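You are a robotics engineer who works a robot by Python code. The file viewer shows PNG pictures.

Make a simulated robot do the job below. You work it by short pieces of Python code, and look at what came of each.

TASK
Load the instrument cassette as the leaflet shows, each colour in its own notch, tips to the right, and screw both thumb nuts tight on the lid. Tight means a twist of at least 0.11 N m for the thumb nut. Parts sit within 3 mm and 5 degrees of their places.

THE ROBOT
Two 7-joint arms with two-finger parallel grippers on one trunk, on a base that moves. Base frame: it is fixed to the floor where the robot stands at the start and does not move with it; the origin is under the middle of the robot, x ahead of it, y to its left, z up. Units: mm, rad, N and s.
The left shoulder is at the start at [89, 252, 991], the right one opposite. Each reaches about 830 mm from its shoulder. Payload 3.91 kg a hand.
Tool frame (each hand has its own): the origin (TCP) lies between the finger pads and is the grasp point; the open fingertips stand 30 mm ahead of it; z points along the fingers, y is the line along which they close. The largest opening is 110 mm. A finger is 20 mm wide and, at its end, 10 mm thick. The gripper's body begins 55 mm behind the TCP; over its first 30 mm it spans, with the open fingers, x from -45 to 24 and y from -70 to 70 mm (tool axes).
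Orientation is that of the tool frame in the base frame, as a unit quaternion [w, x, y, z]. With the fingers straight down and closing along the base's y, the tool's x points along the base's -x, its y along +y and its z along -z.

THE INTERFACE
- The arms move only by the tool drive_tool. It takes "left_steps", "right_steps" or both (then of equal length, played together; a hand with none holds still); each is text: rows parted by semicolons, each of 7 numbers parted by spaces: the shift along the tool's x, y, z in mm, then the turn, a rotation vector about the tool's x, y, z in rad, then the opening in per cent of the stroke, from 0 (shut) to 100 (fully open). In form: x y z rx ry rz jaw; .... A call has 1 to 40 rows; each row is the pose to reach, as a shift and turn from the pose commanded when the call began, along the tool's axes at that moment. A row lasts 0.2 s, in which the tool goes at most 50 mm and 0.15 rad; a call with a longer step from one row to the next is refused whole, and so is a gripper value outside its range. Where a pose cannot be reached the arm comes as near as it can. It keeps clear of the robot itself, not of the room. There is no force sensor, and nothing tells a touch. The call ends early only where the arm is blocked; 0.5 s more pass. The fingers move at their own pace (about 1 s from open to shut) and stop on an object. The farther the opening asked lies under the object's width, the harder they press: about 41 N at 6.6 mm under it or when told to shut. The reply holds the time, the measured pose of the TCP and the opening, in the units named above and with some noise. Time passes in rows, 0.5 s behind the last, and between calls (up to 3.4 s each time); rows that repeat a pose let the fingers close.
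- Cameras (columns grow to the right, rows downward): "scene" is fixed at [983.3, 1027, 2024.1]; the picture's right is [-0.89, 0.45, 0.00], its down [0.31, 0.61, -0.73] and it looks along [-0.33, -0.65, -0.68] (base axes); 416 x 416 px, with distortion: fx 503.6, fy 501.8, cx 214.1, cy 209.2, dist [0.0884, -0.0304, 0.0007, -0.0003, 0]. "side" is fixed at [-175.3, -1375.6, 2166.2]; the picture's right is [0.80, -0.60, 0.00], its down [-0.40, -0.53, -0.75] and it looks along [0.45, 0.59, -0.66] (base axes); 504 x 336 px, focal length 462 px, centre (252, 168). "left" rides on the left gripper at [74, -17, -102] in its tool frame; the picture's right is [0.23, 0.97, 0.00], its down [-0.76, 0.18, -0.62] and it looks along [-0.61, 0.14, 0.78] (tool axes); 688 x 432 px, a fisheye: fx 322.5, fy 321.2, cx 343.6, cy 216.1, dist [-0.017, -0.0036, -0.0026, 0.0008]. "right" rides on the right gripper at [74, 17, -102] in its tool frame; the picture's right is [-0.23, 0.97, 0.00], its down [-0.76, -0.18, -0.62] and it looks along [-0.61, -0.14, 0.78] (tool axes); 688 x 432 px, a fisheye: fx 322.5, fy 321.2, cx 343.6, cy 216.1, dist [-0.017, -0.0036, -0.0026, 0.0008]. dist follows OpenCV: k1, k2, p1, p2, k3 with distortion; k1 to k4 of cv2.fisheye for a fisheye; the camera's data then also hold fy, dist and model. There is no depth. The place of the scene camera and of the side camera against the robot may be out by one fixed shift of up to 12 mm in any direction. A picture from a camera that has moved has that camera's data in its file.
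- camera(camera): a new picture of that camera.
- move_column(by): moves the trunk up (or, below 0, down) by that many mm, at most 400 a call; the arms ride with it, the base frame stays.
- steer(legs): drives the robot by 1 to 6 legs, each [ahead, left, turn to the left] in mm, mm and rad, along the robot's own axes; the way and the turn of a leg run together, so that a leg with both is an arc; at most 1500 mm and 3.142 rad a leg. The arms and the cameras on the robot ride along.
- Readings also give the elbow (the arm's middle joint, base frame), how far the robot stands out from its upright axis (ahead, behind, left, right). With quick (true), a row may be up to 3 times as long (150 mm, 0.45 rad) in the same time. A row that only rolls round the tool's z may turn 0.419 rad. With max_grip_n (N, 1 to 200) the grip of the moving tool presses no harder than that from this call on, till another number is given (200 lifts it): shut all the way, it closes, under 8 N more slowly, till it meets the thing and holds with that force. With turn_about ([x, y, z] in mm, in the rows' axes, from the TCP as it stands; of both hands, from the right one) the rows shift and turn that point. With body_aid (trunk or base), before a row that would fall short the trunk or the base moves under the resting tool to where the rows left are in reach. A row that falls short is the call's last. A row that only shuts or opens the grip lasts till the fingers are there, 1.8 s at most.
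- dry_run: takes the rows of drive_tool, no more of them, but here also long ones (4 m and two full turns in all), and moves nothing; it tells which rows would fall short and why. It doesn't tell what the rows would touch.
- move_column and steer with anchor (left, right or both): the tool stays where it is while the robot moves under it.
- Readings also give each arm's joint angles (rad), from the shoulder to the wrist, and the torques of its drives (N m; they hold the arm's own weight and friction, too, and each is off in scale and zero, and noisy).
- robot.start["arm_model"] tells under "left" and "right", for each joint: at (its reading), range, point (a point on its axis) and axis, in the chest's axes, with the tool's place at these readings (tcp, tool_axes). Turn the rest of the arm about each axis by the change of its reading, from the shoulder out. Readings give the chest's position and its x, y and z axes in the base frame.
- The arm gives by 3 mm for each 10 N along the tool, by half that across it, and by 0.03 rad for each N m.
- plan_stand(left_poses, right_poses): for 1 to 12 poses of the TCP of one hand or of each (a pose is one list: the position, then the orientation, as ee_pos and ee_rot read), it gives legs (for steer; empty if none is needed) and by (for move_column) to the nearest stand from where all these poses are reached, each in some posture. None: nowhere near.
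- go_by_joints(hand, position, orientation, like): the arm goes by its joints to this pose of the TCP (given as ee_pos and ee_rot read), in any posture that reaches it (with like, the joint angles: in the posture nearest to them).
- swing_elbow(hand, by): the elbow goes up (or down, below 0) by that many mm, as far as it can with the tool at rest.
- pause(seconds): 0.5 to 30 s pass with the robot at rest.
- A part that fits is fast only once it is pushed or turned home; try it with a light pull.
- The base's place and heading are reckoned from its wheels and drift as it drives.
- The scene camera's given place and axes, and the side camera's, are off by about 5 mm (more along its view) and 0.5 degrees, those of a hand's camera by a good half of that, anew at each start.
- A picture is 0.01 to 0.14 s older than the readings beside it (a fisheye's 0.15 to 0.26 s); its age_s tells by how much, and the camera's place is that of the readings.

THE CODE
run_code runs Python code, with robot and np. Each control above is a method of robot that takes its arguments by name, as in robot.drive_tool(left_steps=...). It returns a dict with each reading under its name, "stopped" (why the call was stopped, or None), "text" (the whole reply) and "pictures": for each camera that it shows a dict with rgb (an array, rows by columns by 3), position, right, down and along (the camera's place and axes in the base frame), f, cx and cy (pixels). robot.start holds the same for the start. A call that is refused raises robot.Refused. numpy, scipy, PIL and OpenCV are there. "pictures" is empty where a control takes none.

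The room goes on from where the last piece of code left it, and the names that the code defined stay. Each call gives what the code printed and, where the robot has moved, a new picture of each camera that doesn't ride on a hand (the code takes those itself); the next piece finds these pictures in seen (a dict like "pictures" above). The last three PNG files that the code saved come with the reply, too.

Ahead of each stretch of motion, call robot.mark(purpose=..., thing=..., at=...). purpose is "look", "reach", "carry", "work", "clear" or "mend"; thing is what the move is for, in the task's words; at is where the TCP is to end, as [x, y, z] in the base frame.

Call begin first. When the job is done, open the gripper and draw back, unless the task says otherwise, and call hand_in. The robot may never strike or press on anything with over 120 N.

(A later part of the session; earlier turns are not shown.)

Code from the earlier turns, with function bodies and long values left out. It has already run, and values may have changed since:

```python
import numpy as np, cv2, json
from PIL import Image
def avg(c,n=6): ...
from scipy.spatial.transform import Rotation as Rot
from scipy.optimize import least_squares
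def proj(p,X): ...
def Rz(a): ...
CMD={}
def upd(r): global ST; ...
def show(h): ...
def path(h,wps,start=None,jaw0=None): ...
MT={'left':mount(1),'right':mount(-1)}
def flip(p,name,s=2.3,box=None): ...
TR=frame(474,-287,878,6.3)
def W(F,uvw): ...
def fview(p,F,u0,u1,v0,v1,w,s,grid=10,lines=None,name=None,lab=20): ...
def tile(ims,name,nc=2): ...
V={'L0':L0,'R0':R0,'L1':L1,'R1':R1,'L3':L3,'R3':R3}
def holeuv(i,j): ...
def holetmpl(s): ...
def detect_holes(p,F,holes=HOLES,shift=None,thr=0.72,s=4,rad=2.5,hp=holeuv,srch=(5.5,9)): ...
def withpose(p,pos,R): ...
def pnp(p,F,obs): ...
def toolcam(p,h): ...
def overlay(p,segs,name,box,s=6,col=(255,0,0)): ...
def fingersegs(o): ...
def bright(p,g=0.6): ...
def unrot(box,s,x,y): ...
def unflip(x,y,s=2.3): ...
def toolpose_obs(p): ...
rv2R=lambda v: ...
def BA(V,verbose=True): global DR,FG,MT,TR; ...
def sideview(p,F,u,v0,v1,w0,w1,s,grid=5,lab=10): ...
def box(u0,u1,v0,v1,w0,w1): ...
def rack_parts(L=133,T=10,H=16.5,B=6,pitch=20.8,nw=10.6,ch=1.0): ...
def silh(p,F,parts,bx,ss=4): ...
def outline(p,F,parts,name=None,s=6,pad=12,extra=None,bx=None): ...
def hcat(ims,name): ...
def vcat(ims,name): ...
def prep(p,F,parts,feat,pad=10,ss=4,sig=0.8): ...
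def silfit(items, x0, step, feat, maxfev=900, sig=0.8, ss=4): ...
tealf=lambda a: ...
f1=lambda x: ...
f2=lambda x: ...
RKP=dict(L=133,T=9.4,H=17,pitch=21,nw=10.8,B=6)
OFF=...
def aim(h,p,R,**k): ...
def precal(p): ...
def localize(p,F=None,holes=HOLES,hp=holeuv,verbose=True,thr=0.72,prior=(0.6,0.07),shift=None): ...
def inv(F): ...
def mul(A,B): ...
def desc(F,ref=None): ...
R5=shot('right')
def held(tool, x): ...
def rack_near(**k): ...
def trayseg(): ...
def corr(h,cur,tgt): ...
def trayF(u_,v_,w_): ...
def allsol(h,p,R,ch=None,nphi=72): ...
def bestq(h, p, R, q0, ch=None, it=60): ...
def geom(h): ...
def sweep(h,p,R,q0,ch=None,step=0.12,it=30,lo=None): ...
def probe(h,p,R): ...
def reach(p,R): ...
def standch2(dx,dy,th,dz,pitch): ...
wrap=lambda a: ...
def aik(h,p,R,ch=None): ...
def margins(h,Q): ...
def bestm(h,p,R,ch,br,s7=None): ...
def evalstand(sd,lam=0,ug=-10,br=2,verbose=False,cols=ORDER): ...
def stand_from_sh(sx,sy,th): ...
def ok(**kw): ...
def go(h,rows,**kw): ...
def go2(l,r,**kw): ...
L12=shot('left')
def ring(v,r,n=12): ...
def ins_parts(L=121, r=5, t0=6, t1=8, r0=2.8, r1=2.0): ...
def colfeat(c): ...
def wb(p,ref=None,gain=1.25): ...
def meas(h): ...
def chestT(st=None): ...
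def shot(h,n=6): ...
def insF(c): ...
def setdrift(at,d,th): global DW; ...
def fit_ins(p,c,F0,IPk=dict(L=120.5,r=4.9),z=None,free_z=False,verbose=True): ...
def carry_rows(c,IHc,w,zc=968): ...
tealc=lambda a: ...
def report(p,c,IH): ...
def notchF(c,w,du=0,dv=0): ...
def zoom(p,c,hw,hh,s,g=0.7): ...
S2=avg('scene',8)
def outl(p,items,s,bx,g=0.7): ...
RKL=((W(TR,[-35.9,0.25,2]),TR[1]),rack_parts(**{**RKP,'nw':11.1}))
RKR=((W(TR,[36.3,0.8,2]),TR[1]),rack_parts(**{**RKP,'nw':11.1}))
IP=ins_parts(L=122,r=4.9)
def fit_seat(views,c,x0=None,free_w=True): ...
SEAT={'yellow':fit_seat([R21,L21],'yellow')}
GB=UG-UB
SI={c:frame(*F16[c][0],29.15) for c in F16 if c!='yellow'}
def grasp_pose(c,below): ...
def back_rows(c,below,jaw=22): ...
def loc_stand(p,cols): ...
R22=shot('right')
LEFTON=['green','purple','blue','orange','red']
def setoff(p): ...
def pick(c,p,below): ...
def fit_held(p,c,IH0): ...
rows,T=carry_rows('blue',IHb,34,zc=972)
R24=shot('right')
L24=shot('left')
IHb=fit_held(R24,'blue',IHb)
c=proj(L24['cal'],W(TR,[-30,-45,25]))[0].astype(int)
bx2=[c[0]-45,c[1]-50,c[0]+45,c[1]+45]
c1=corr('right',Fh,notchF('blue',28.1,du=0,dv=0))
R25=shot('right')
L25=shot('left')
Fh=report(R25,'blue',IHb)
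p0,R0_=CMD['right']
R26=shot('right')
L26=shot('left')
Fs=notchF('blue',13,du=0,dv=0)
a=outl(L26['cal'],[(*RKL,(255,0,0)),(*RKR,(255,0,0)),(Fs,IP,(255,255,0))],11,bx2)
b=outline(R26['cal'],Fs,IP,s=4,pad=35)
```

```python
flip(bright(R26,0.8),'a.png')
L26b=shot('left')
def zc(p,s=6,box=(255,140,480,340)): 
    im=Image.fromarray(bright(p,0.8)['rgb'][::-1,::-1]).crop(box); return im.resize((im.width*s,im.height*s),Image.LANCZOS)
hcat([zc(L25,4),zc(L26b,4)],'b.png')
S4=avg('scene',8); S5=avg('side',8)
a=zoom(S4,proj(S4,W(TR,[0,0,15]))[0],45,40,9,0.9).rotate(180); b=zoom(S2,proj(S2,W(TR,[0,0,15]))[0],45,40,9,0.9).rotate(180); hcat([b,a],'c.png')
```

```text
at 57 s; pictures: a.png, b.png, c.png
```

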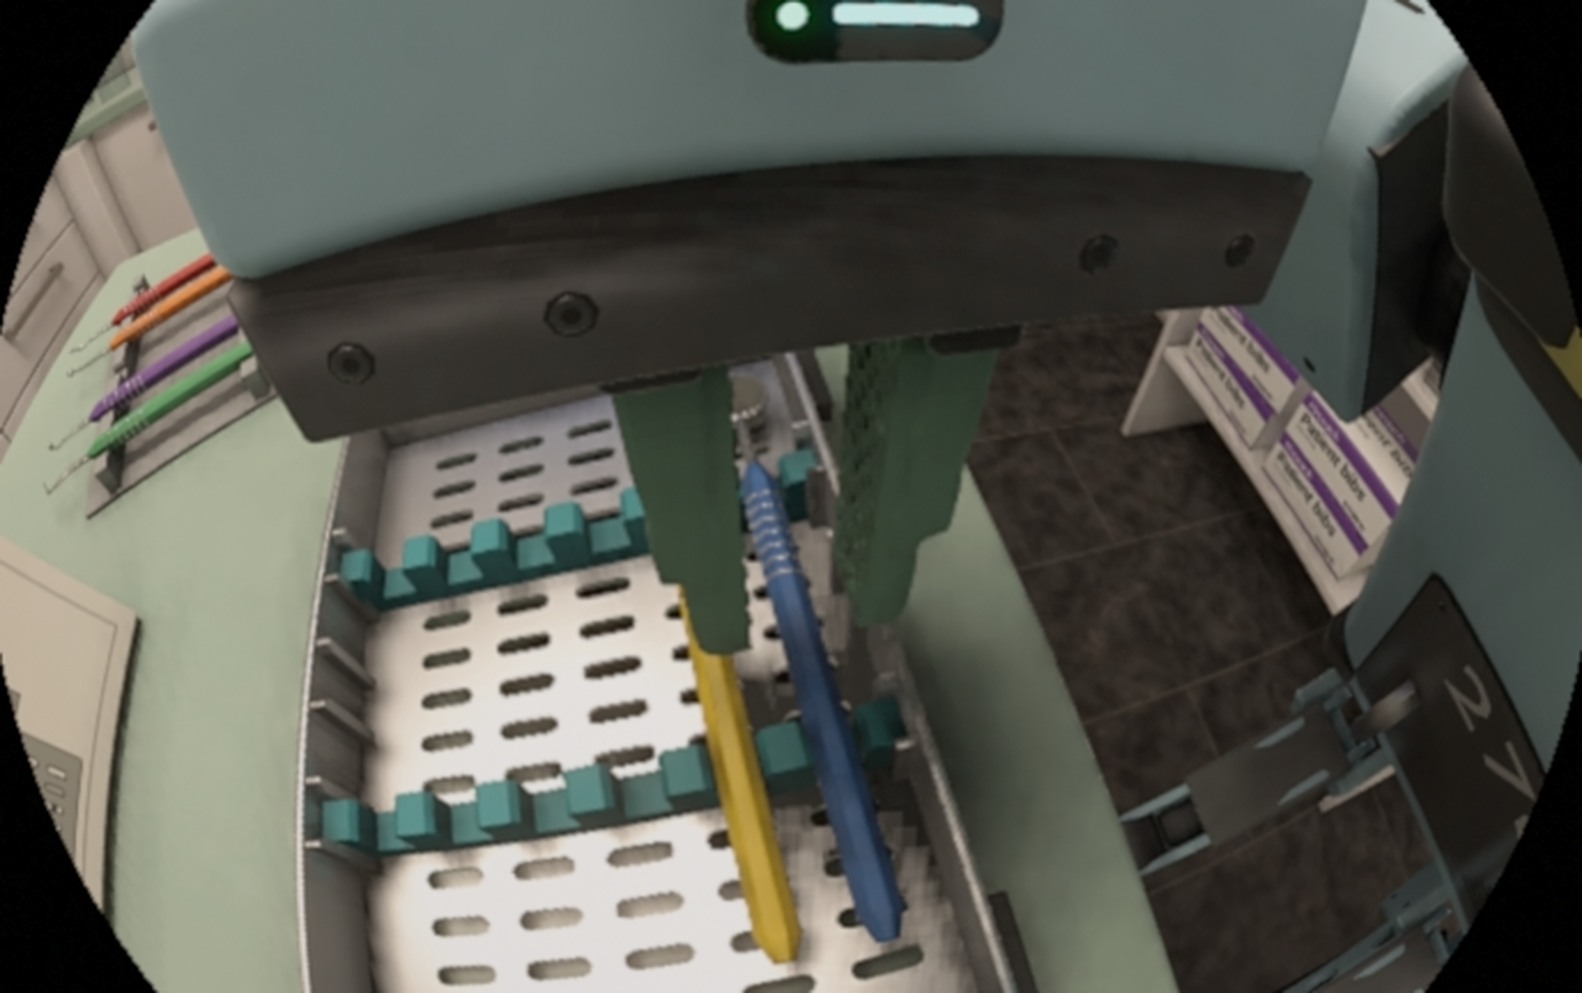

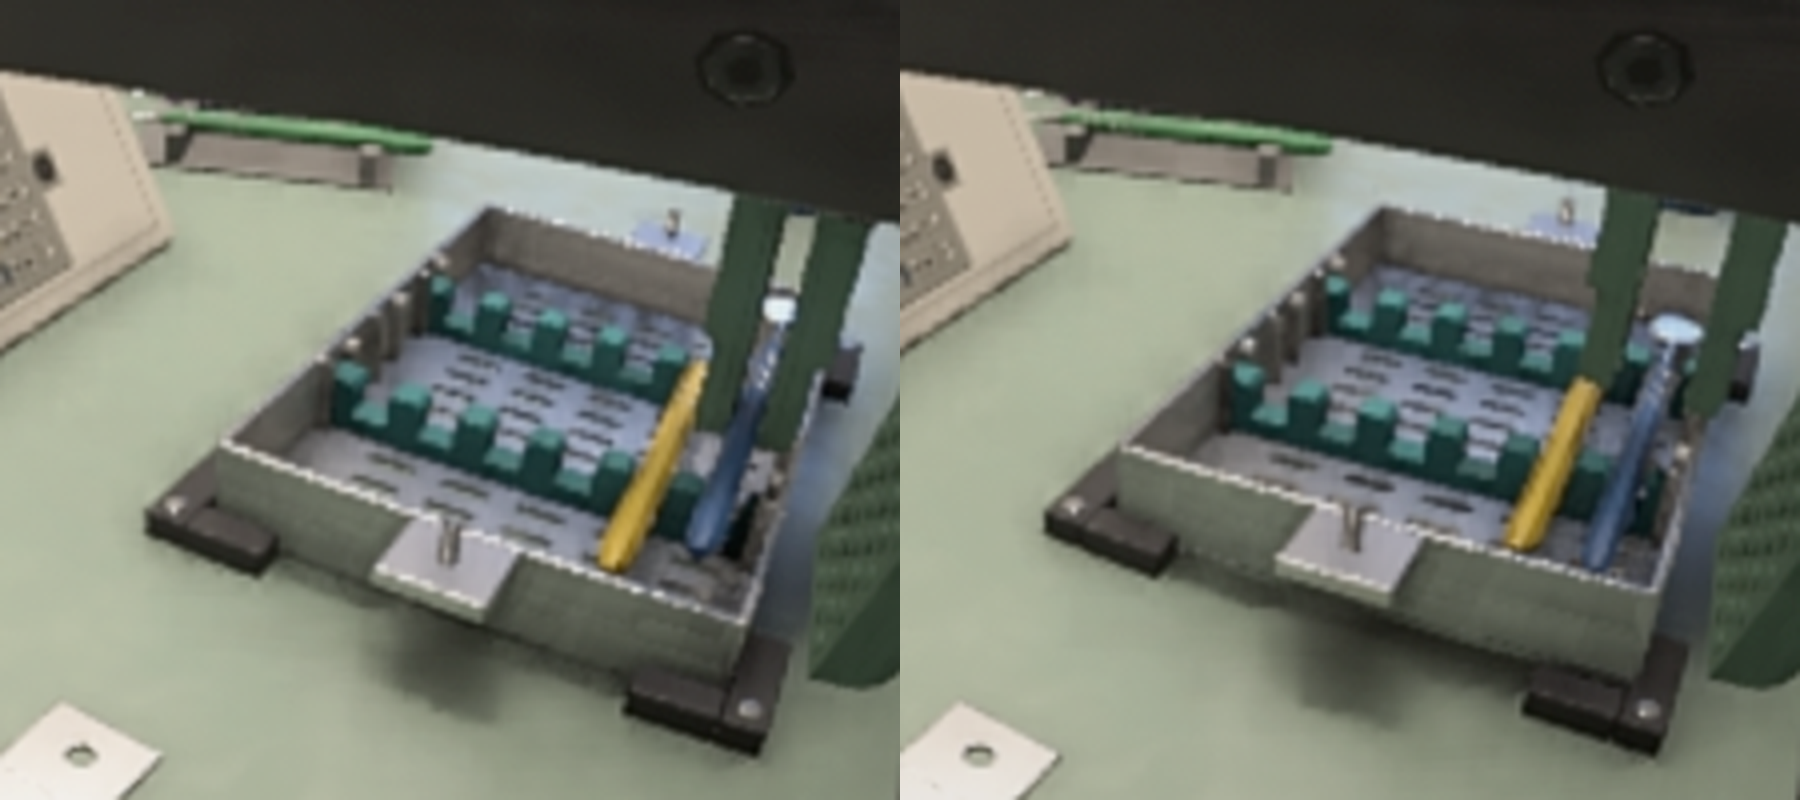

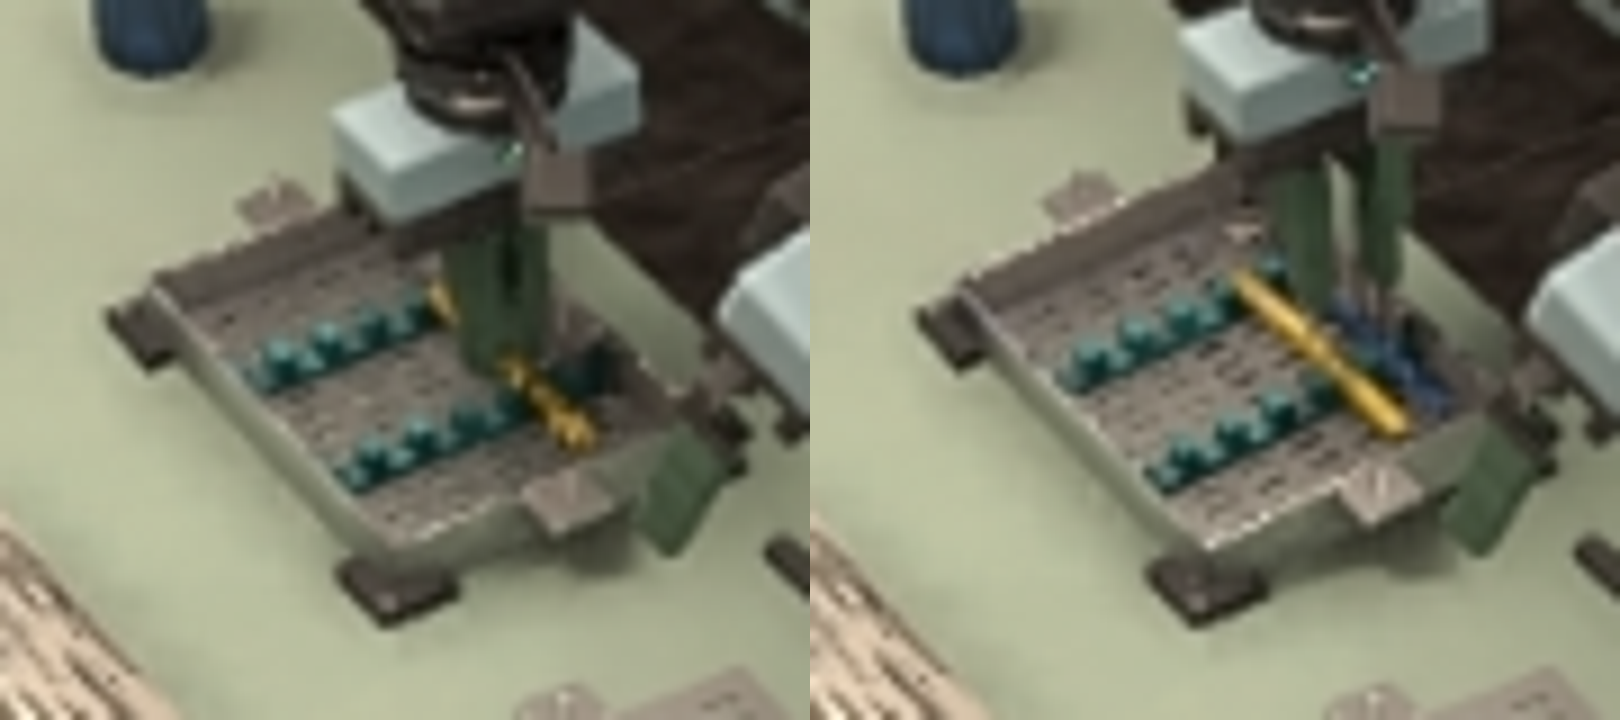

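```python
localize(R26,prior=(30,5),shift=None)
Tl=R26['tool']; To=toolpose_obs(R26); Tt=(To[0]+[0.5,-1.3,0.6],rv2R(np.radians([-0.2,-0.03,0.12]))@To[1])
TRn=mul(mul(Tt,inv(Tl)),TR); print(desc(TRn,TR))
for c_ in[(-100,-68.7,0),(100,-68.7,0),(-100,69.7,0),(100,69.7,0),(0,-67.7,26)]: print(c_,mul(inv(TR),(W(TRn,c_),np.eye(3)))[0])
def traybox(F_):
    S_=[]
    for w in(0,26): S_.append(W(F_,[[-100,-68.7,w],[100,-68.7,w],[100,69.7,w],[-100,69.7,w],[-100,-68.7,w]]))
    for uu in(-100,100):
        for vv in(-68.7,69.7): S_.append(W(F_,[[uu,vv,0],[uu,vv,26]]))
    return S_
cL=dict(L25['cal']); cL['rgb']=bright(L26b,0.7)['rgb']
cL0=dict(L25['cal']); cL0['rgb']=bright(L25,0.7)['rgb']
vcat([overlay(cL0,traybox(TR),None,(225,95,405,190),8),overlay(cL,traybox(TRn),None,(225,95,405,190),8)],'a.png')
# bracket geometry from earlier views
ims=[]
for p,(uu,vv) in[(L12,(-100,-69)),(V['L0'],(-100,-69)),(V['R1'],(-100,-69)),(R5,(100,-69)),(V['L10'],(-100,69)),(V['R4'],(100,69)),(V['L1'],(-100,69)),(V['R1'],(100,-69))]:
    ims.append(fview(bright(p['cal'],0.6),TR,uu-30,uu+30,vv-30,vv+30,8,6.5,grid=5,lab=10))
tile(ims,'b.png',4)
```

```text
loc n 30 res 0.25 d [-1.19 -1.2  -5.83 -0.35 -3.   -0.68] | act-cmd [-2.34 -1.24 -6.98] [-0.62 -3.07 -0.6 ]
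pos [-0.96 -1.51  3.76] rot [-2.94  0.49  0.8 ]
(-100, -68.7, 0) [-99.97 -71.48   8.16]
(100, -68.7, 0) [100.   -68.74   6.39]
(-100, 69.7, 0) [-101.93   66.73    1.08]
(100, 69.7, 0) [98.05 69.46 -0.7 ]
(0, -67.7, 26) [  0.21 -67.78  33.19]
at 57 s; pictures: a.png, b.png
```

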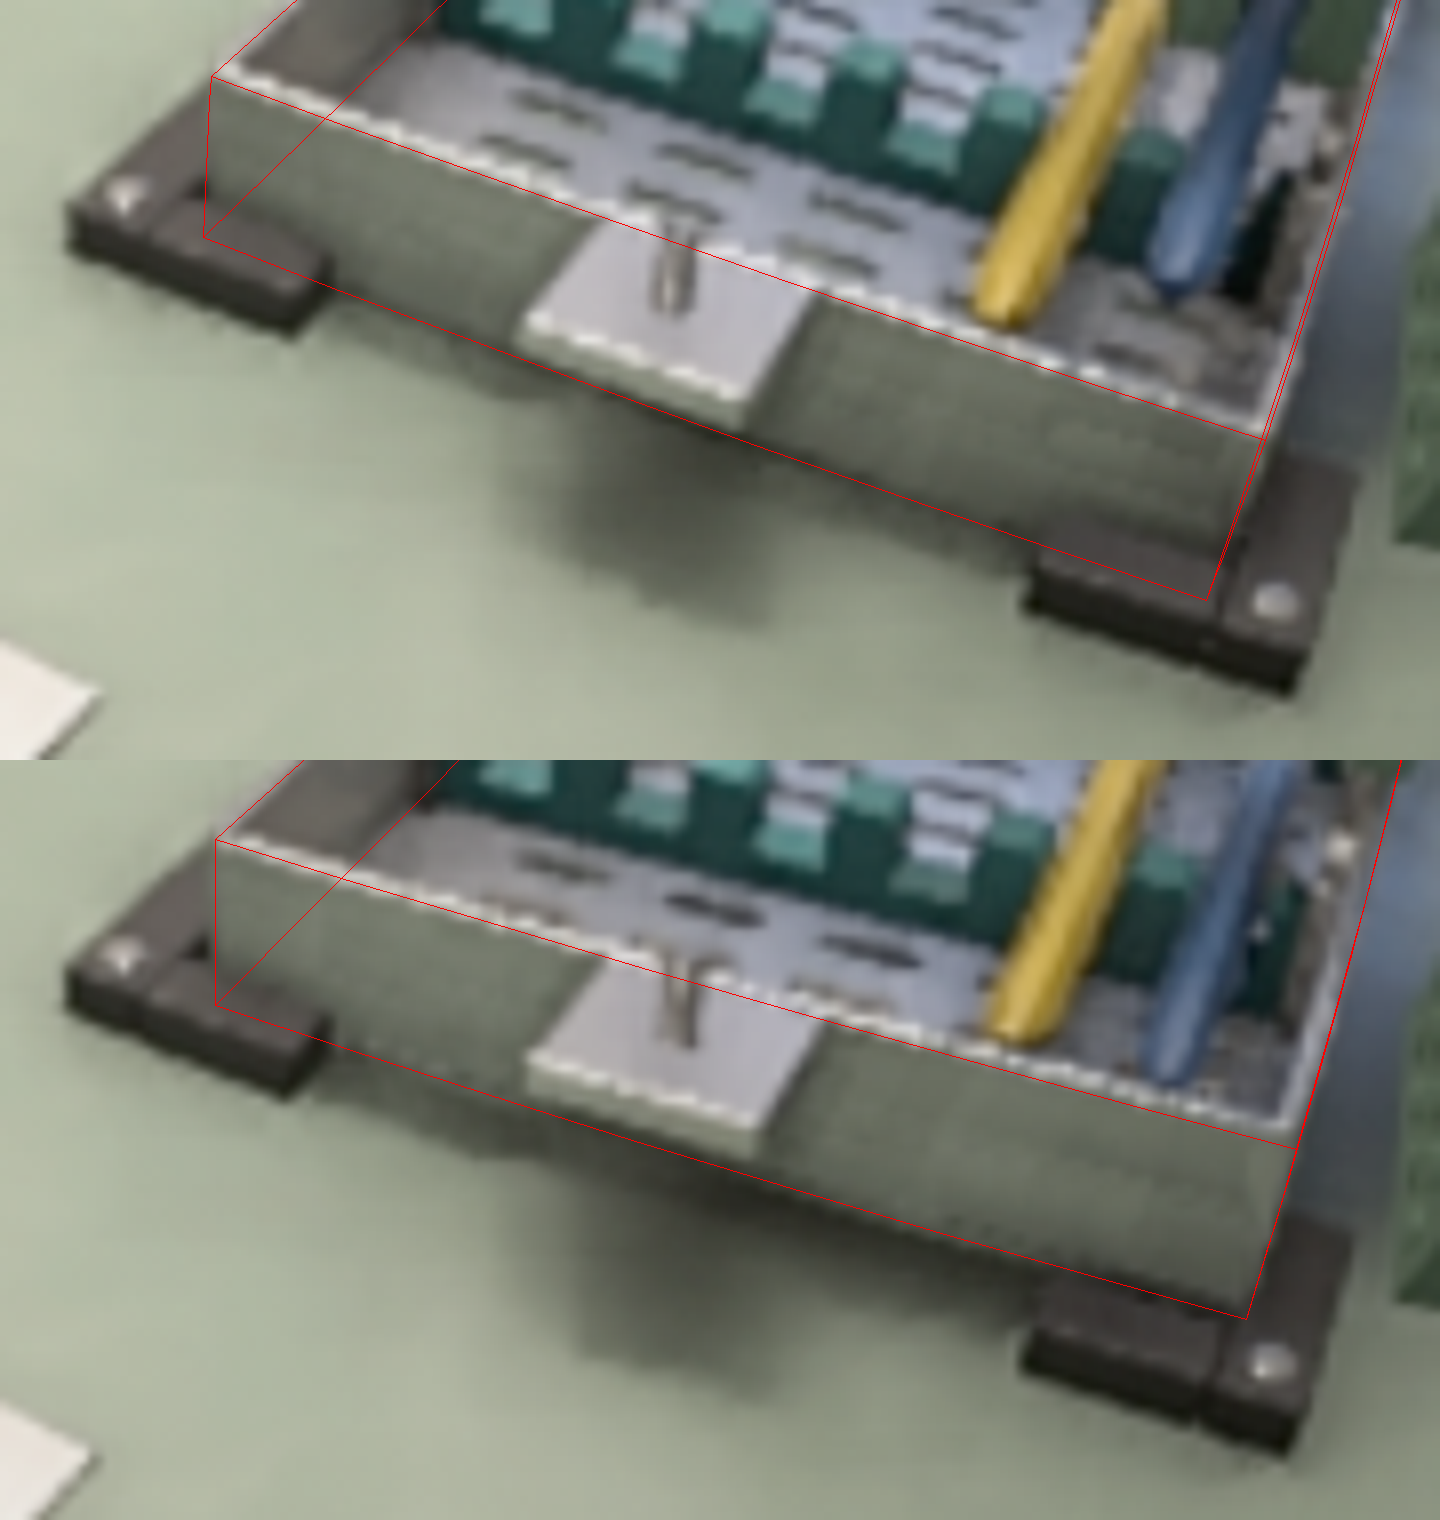

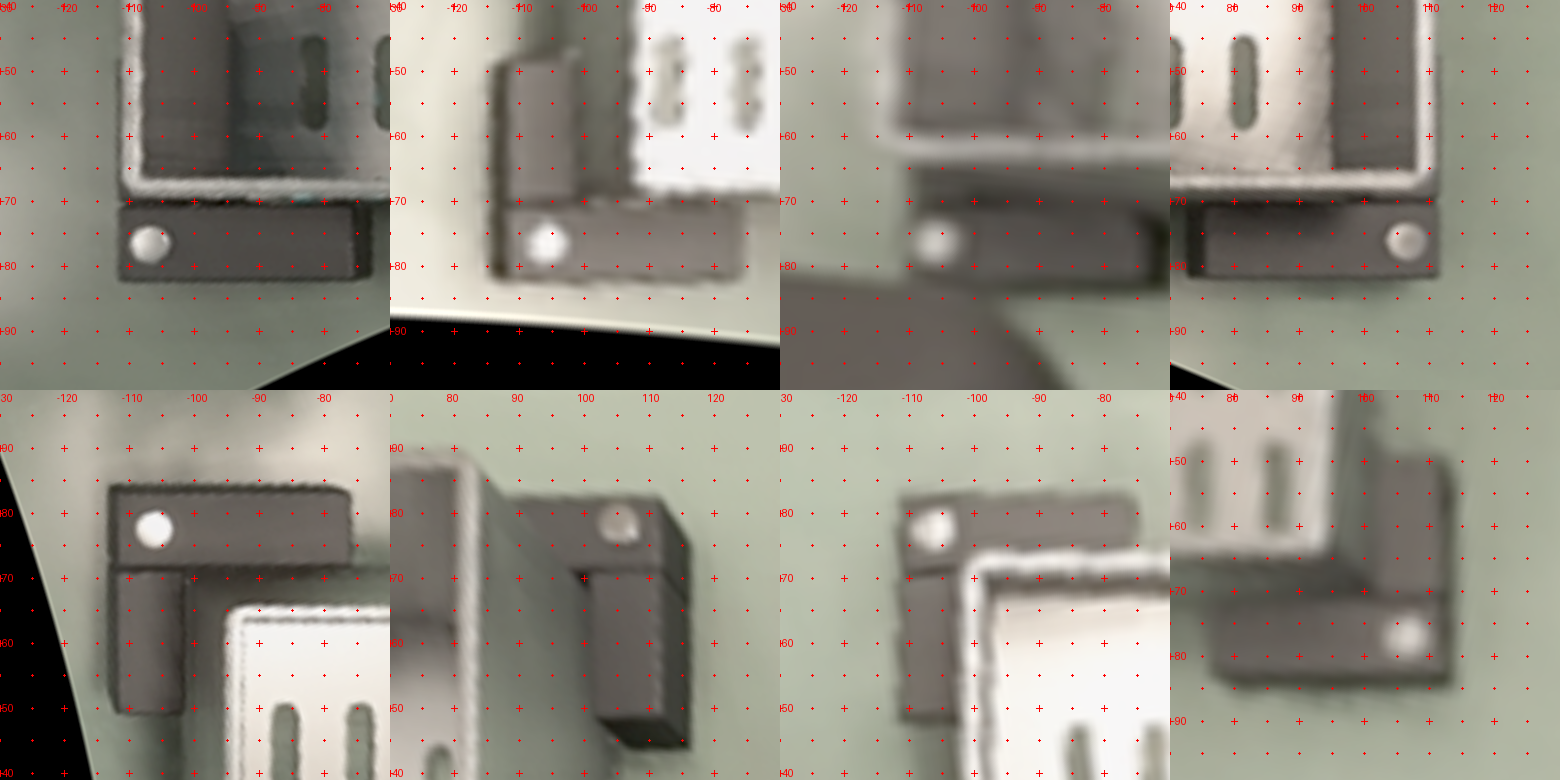

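```python
r=robot.pause(seconds=0.6); upd(r); show('right')
R27=shot('right'); L27=shot('left')
print(np.abs(L27['rgb'].astype(float)-L26b['rgb'])[95:190,225:405].mean(),np.abs(R27['rgb'].astype(float)-R26['rgb'])[:240,300:560].mean())
cL=dict(L25['cal']); cL['rgb']=bright(L27,0.7)['rgb']
overlay(cL,traybox(TRn),'a.png',(215,95,335,225),11)
Tt2=toolpose_obs(R27)
cR=withpose(bright(R27,0.6),Tt[0]+Tt[1]@MT['right'][0],Tt[1]@MT['right'][1])
overlay(cR,traybox(TRn),'b.png',(220,0,380,290),4)
```

```text
right t 57.6 pos [ 424.65 -284.35  949.9 ] err [-1.09 -0.25 -0.99] rot err deg [-0.32  0.05  0.07] open 19.9 stopped None
   q [-0.019, 2.327, 1.147, 2.356, 2.204, -1.381, 2.986] tau [10.94, 3.52, 5.77, -4.35, -0.03, 0.03, -0.07] elbow [395.6, -589.4, 1179.7] chest [127.6, -157.8, 1003.0]
5.6099805068226125 5.197446581196581
at 58 s; pictures: scene, side, a.png, b.png
```

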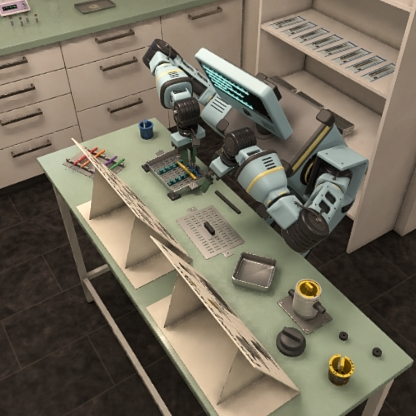

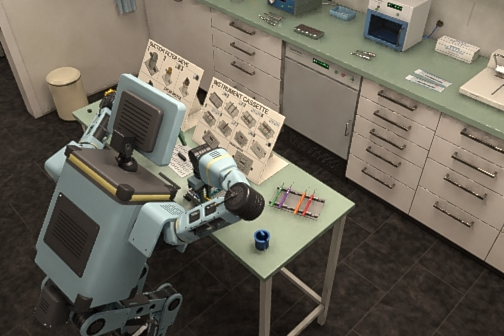

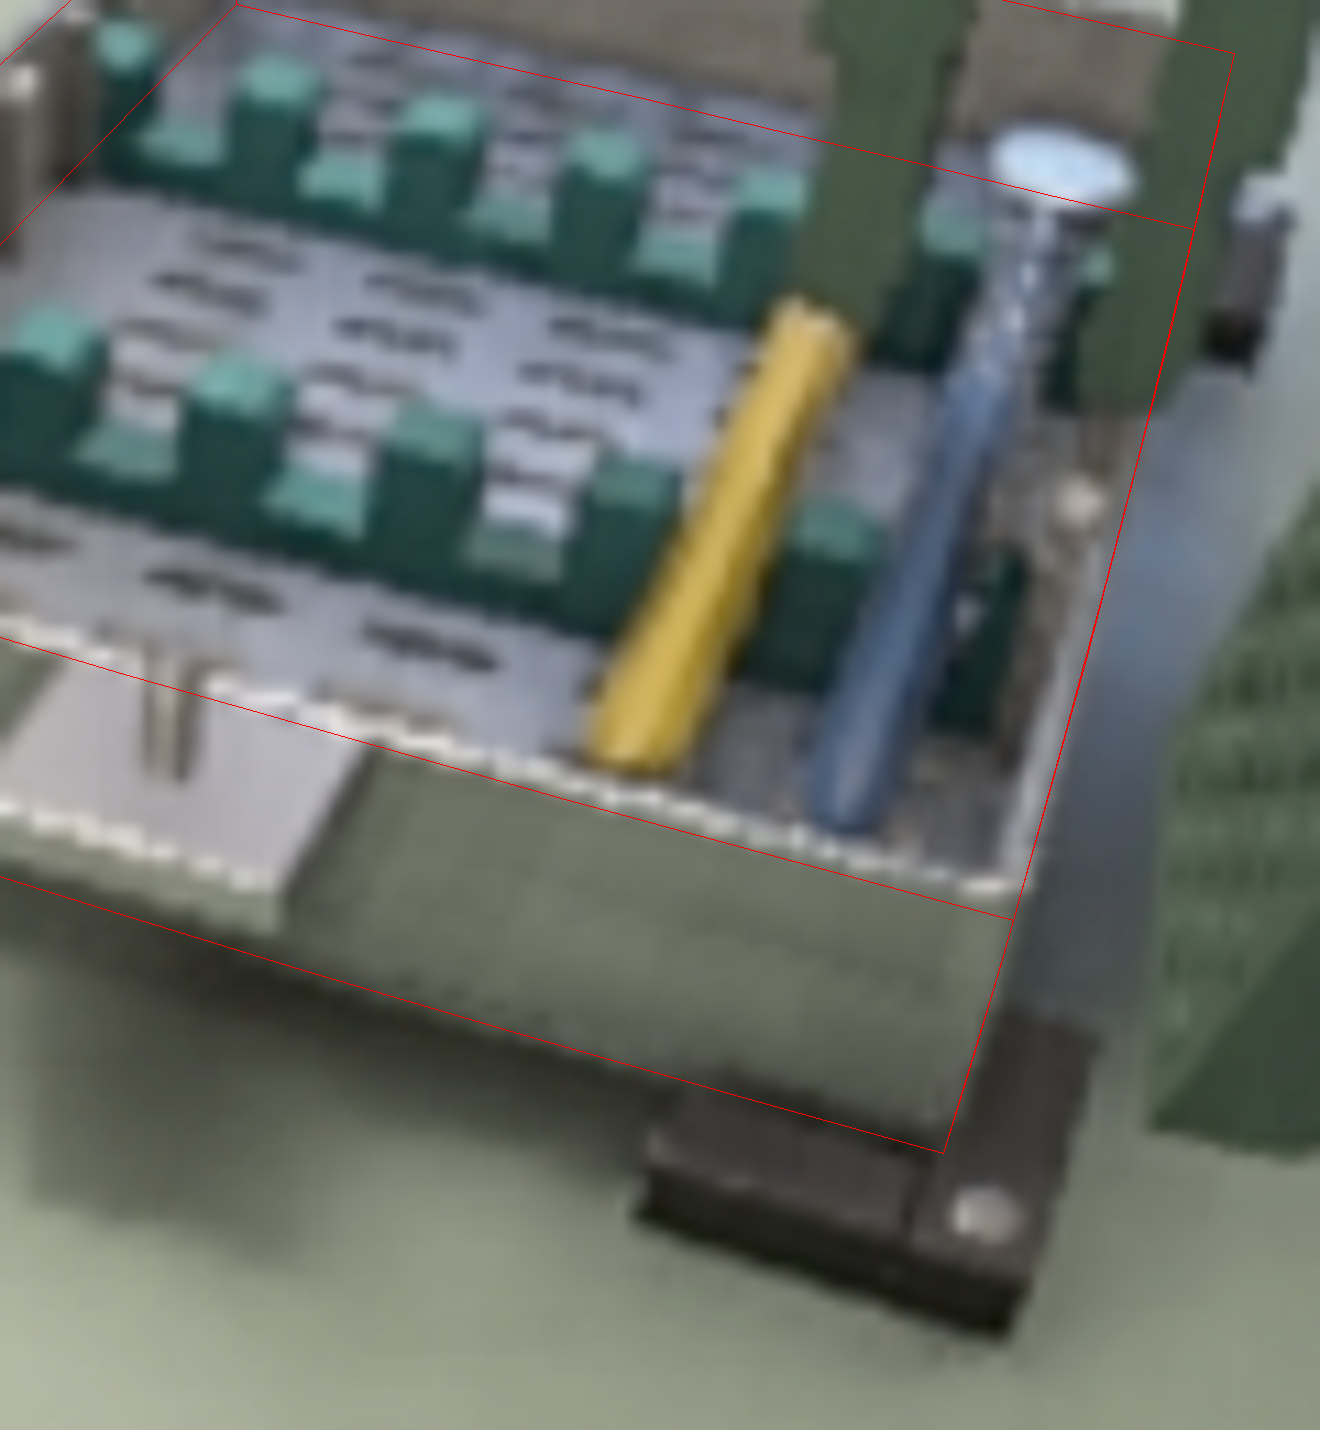

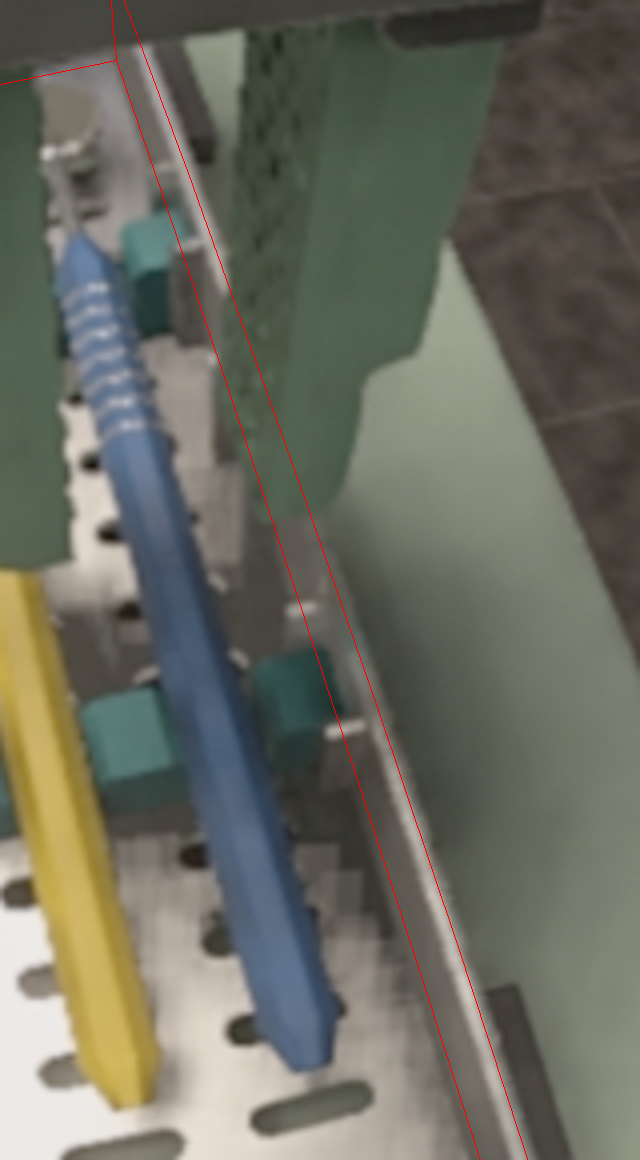

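```python
def track(pa,pb,uv,guess,hw=5,sr=5,s=4):
    ga=cv2.resize(pa['rgb'].astype(np.float32),None,fx=s,fy=s,interpolation=cv2.INTER_CUBIC); gb=cv2.resize(pb['rgb'].astype(np.float32),None,fx=s,fy=s,interpolation=cv2.INTER_CUBIC); out=[]
    for a,g_ in zip(uv,guess):
        A=np.round((a+.5)*s-.5).astype(int); G=np.round((g_+.5)*s-.5).astype(int); h=hw*s; r=sr*s
        T_=ga[A[1]-h:A[1]+h+1,A[0]-h:A[0]+h+1]; S_=gb[G[1]-h-r:G[1]+h+r+1,G[0]-h-r:G[0]+h+r+1]
        C=cv2.matchTemplate(S_,T_,cv2.TM_CCOEFF_NORMED); iy,ix=np.unravel_index(C.argmax(),C.shape)
        out.append((a+(G+[ix-r,iy-r]-A)/s,C.max()))
    return out
PTS=np.array([[-100,-68,26],[-100,69,26],[-124,-13.5,25],[-124,14,25],[-112,0.3,28],[100,69,26],[112,0.3,36],[-100,14,26],[-100,-14,26]]+[[-36,0.25+21*k,18] for k in(-1,0,1,2,3)]+[[36.3,0.8+21*k,18] for k in(-1,0,1,2,3)],float)
def traypose(Lp,Rp,F0,Lref=L25,wR=1.0):
    cl=Lref['cal']; tr=track(Lref,Lp,proj(cl,W(TR0,PTS)),proj(cl,W(F0,PTS)))
    good=[i for i,(q,c) in enumerate(tr) if c>0.75]; U=np.array([tr[i][0] for i in good])
    ob=None
    if Rp is not None:
        To=toolpose_obs(Rp); Tt=(To[0]+[0.5,-1.2,0.6],rv2R(np.radians([-0.2,-0.03,0.12]))@To[1]); t,M=MT['right']
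        cr=withpose(Rp,Tt[0]+Tt[1]@t,Tt[1]@M); ob,_=detect_holes(cr,F0,srch=(3,3))
    def Fof(x): return mul(F0,(x[:3],rv2R(np.radians(x[3:6]))))
    def f(x):
        r=[(proj(cl,W(Fof(x),PTS[good]))-U).ravel()/0.3,x[6:9]/0.7,x[9:12]/0.15,x[12:15]/0.3]
        if ob:
            R2=rv2R(np.radians(x[9:12]))@Tt[1]; c=withpose(Rp,Tt[0]+x[6:9]+R2@t,R2@M)
            r.append((proj(c,W(Fof(x),[holeuv(*ij) for ij,_ in ob]))-[q for _,q in ob]).ravel()/0.4)
        return np.concatenate(r)
    s=least_squares(f,np.zeros(15),loss='soft_l1'); F_=Fof(s.x)
    print('n',len(good),len(ob or []),'res',np.round(np.abs(s.fun[:2*len(good)]).mean()*0.3,2),desc(F_,TR0),'tool d',s.x[6:12])
    print('  corners',[np.round(mul(inv(TR0),(W(F_,c_),np.eye(3)))[0],1).tolist() for c_ in[(-100,-68.7,0),(100,-68.7,0),(-100,69.7,0),(100,69.7,0),(-10,-67.7,26)]])
    if ob:
        R2=rv2R(np.radians(s.x[9:12]))@Tt[1]; Tn=(Tt[0]+s.x[6:9],R2); Rp['tool']=Tn; Rp['cal']=withpose(Rp,Tn[0]+R2@t,R2@M)
        o=Rp['open']/2; print('  front fingertip in tray',[np.round(mul(inv(F_),(W(Tn,[0,y,30]),np.eye(3)))[0],1).tolist() for y in(-o,-o-10)])
    return F_
TR0=TR
F26=traypose(L26b,R26,TRn); F26=traypose(L26b,R26,F26); F27=traypose(L27,R27,F26)
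F25=traypose(L25,R25,TR0)
cL=dict(L25['cal']); cL['rgb']=bright(L27,0.7)['rgb']
overlay(cL,traybox(F27),'a.png',(215,95,405,225),7)
```

```text
n 19 31 res 0.15 pos [-1.13 -0.55  4.2 ] rot [-3.27  0.32  0.76] tool d [ 0.98  0.42  0.27 -0.19  0.02 -0.05]
  corners [[-100.2, -70.4, 8.7], [99.8, -67.8, 7.5], [-102.0, 67.7, 0.8], [97.9, 70.3, -0.4], [-10.1, -66.8, 34.1]]
  front fingertip in tray [[-9.6, -60.6, 32.1], [-9.6, -70.6, 31.5]]
n 19 31 res 0.15 pos [-1.12 -0.55  4.2 ] rot [-3.27  0.32  0.76] tool d [ 0.98  0.42  0.27 -0.19  0.02 -0.05]
  corners [[-100.2, -70.4, 8.7], [99.8, -67.8, 7.5], [-102.0, 67.7, 0.8], [97.9, 70.3, -0.4], [-10.1, -66.8, 34.1]]
  front fingertip in tray [[-9.6, -60.6, 32.1], [-9.6, -70.6, 31.5]]
n 18 30 res 0.17 pos [-1.09 -0.96  4.64] rot [-3.44  0.18  0.79] tool d [ 0.56  0.16  0.66 -0.04 -0.02 -0.03]
  corners [[-100.1, -70.9, 9.1], [99.8, -68.2, 8.4], [-102.0, 67.2, 0.8], [97.9, 70.0, 0.1], [-10.1, -67.1, 34.7]]
  front fingertip in tray [[-9.4, -60.7, 31.8], [-9.4, -70.6, 31.2]]
n 19 30 res 0.01 pos [-0.16 -0.05  0.09] rot [-0.01  0.01 -0.01] tool d [-0.13 -0.13 -0.18 -0.01  0.01  0.04]
  corners [[-100.2, -68.7, 0.1], [99.8, -68.8, 0.1], [-100.2, 69.7, 0.1], [99.8, 69.6, 0.1], [-10.2, -67.7, 26.1]]
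  front fingertip in tray [[-9.8, -55.4, 26.6], [-9.7, -65.4, 26.6]]
at 58 s; pictures: a.png
```

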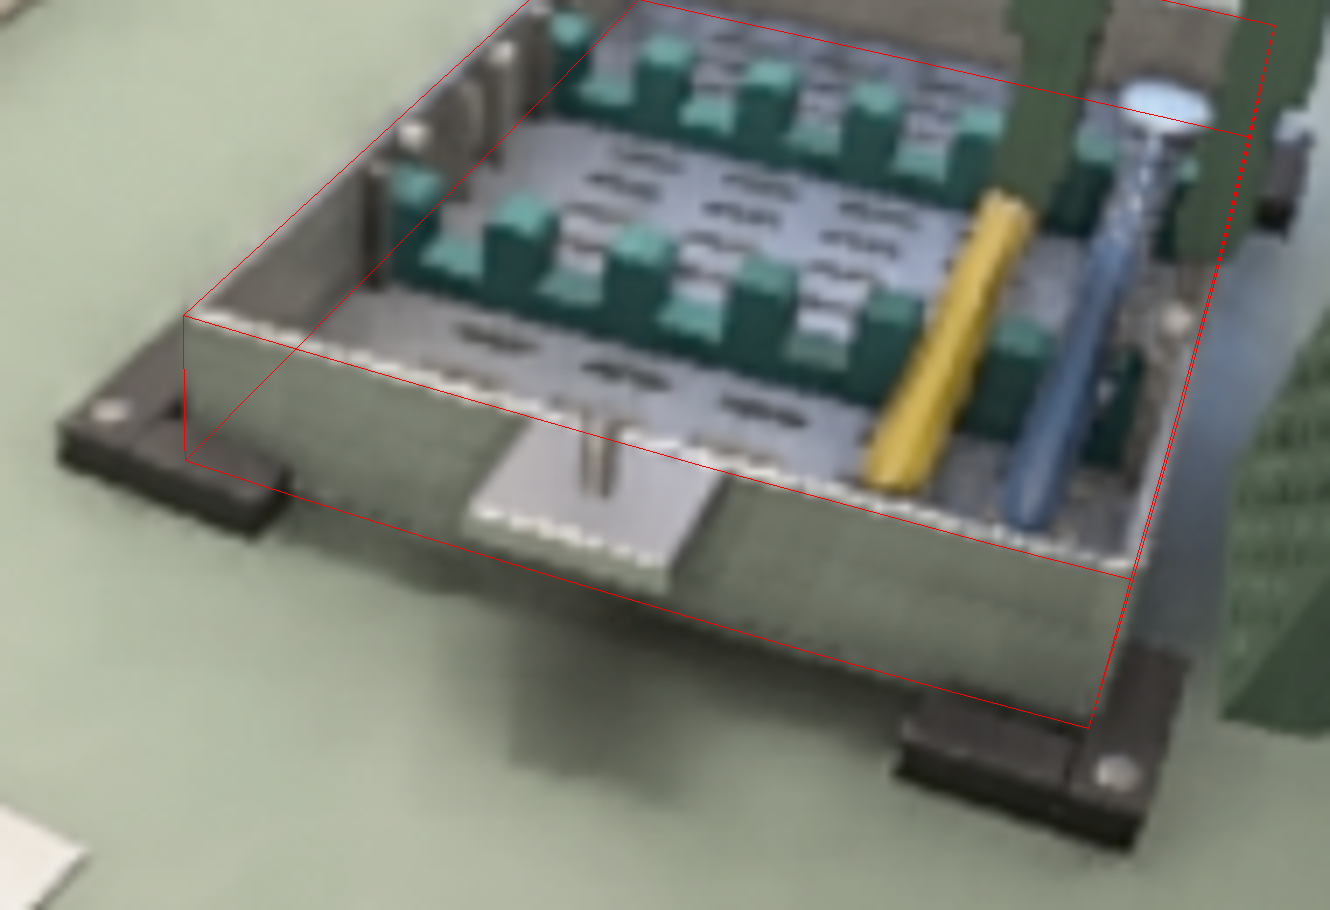

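```python
setoff(R27)
Tn=R27['tool']; loc=mul(inv(TR0),Tn)[0]; print(loc)
def tp(u_,vpad,wtip): return W(TR0,[u_,vpad+9.95,wtip+30])
Rn=Tn[1]
robot.mark(purpose='mend',thing='cassette tray',at=[float(v) for v in tp(-12,-66.6,30.5)])
rows=path('right',[aim('right',tp(-12,-72.5,39.5),Rn,n=1),aim('right',tp(-12,-72.5,30.8),Rn,n=2),aim('right',tp(-12,-69.5,30.5),Rn,n=1),aim('right',tp(-12,-66.6,30.5),Rn,n=3,hold=2)])
go('right',rows)
R28=shot('right'); L28=shot('left')
F28=traypose(L28,R28,F27)
cL=dict(L25['cal']); cL['rgb']=bright(L28,0.7)['rgb']
overlay(cL,traybox(TR0),'a.png',(215,95,405,225),7)
```

```text
[ -9.79 -49.82  70.06]
right t 59.4 pos [ 418.36 -282.81  941.6 ] err [-0.34 -0.11  0.28] rot err deg [-0.32  0.05  0.07] open 19.9 stopped None
   q [0.003, 2.342, 1.11, 2.388, 2.201, -1.333, 3.0] tau [11.06, 2.73, 5.88, -4.12, -0.02, 0.01, -0.09] elbow [396.0, -585.9, 1189.5] chest [127.7, -157.8, 1002.8]
n 18 27 res 0.18 pos [-1.68  1.05  0.36] rot [0.1  0.13 0.33] tool d [ 0.45 -0.48  0.26 -0.03 -0.03  0.18]
  corners [[-101.3, -68.2, 0.5], [98.7, -67.1, 0.0], [-102.1, 70.2, 0.7], [97.9, 71.3, 0.3], [-11.2, -66.8, 26.3]]
  front fingertip in tray [[-10.8, -66.8, 30.8], [-10.8, -76.8, 30.8]]
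at 59 s; pictures: scene, side, a.png
```

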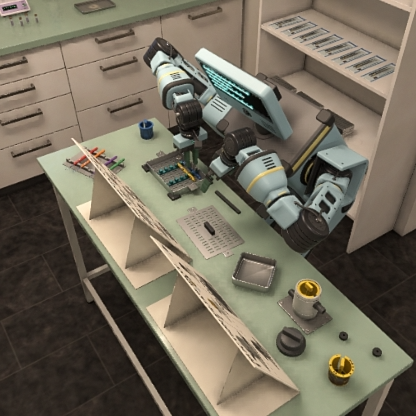

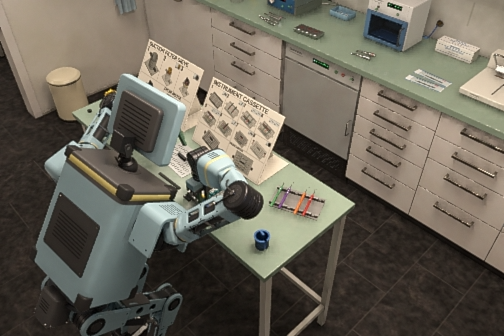

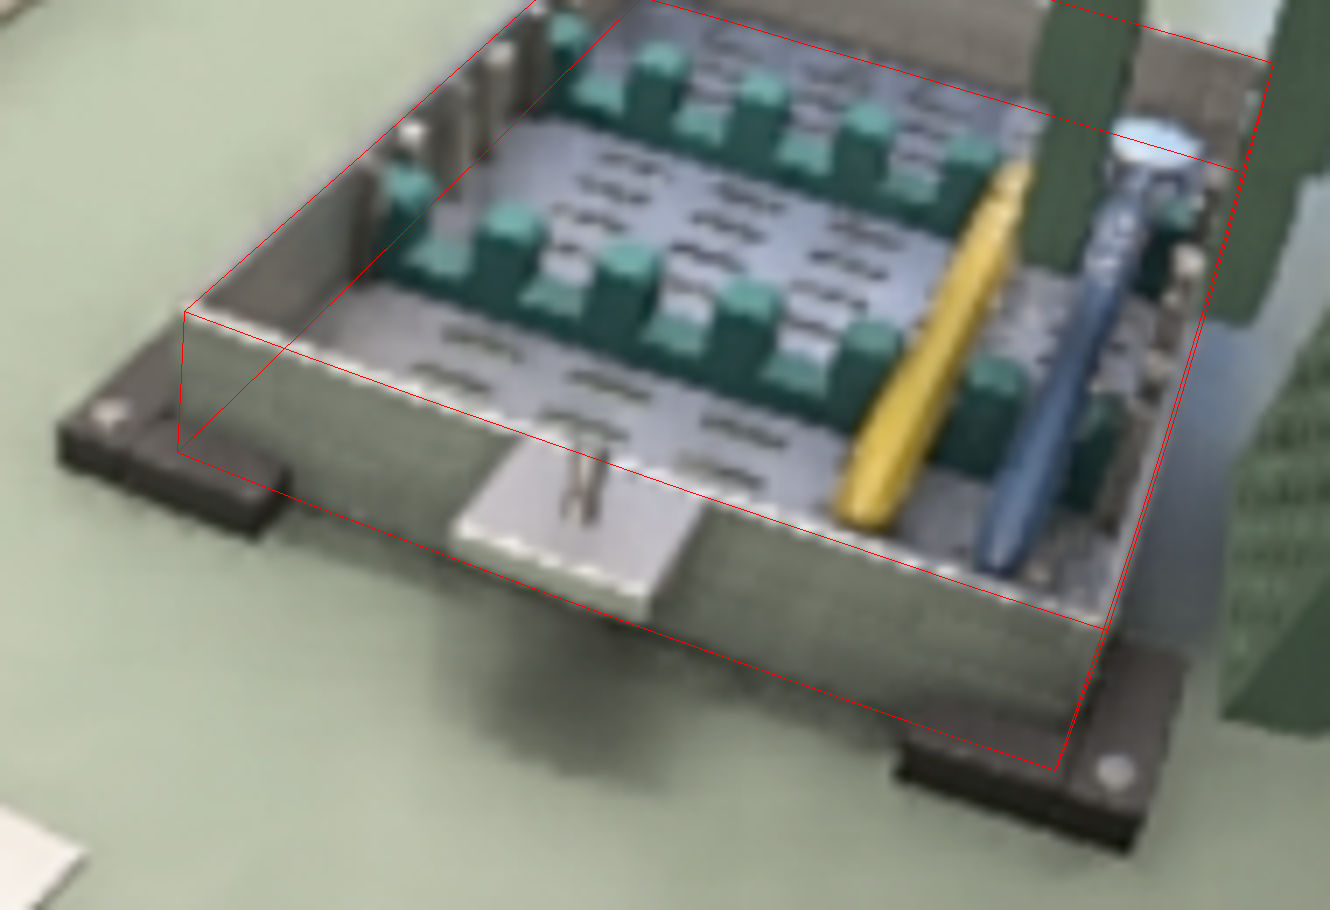

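```python
TR=(W(TR0,[-1.55,1.05,0]),TR0[1]@Rz(0.33)); TY=float(np.degrees(np.arctan2(TR[1][1,1],TR[1][0,1])))
localize(R28,prior=(1.5,0.15)); localize(L28,prior=(1.5,0.15))
def fit_racks(p,views=None):
    global RKL,RKR,RV
    out=[]
    for u0 in(-35.9,36.2):
        fn=lambda x:((W(TR,[x[0],x[1],2]),TR[1]@Rz(x[2])),rack_parts(**{**RKP,'nw':11.2,'H':17.2}))
        x=silfit([(q['cal'],fn) for q in views or [p]],[u0,0.5,0],[.4,.4,.2],tealc,maxfev=120); out.append((fn(x),x))
    RKL,RKR=out[0][0],out[1][0]; RV=(out[0][1][1],out[1][1][1]); print('racks',out[0][1],out[1][1])
fit_racks(R28)
for c in['yellow','blue']: SEAT[c]=fit_seat([R28,L28],c,free_w=False)
it=[(*RKL,(255,0,0)),(*RKR,(255,0,0))]+[(SEAT[c],IP,(255,255,255)) for c in SEAT]
outl(R28['cal'],it,4,[270,10,580,280]).save('a.png')
outl(L28['cal'],it,10,[235,120,365,215]).save('b.png')
```

```text
loc n 30 res 0.22 d [ 0.99 -1.84  0.57 -0.25 -0.05  0.36] | act-cmd [ 0.67 -0.89  0.33] [-0.44  0.01  0.42]
loc n 15 res 0.21 d [ 1.24 -0.07  0.23 -0.11  0.05  0.01] | act-cmd [ 1.07 -0.29  0.09] [-0.18  0.04 -0.09]
racks [-36.46   0.96   0.34] [36.44  1.54 -0.09]
yellow butt u -78.72 dv 0.55 w 12.55 yaw 0.37 r 4.96
blue butt u -79.19 dv 0.15 w 13.98 yaw 0.38 r 4.69
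at 59 s; pictures: a.png, b.png
```

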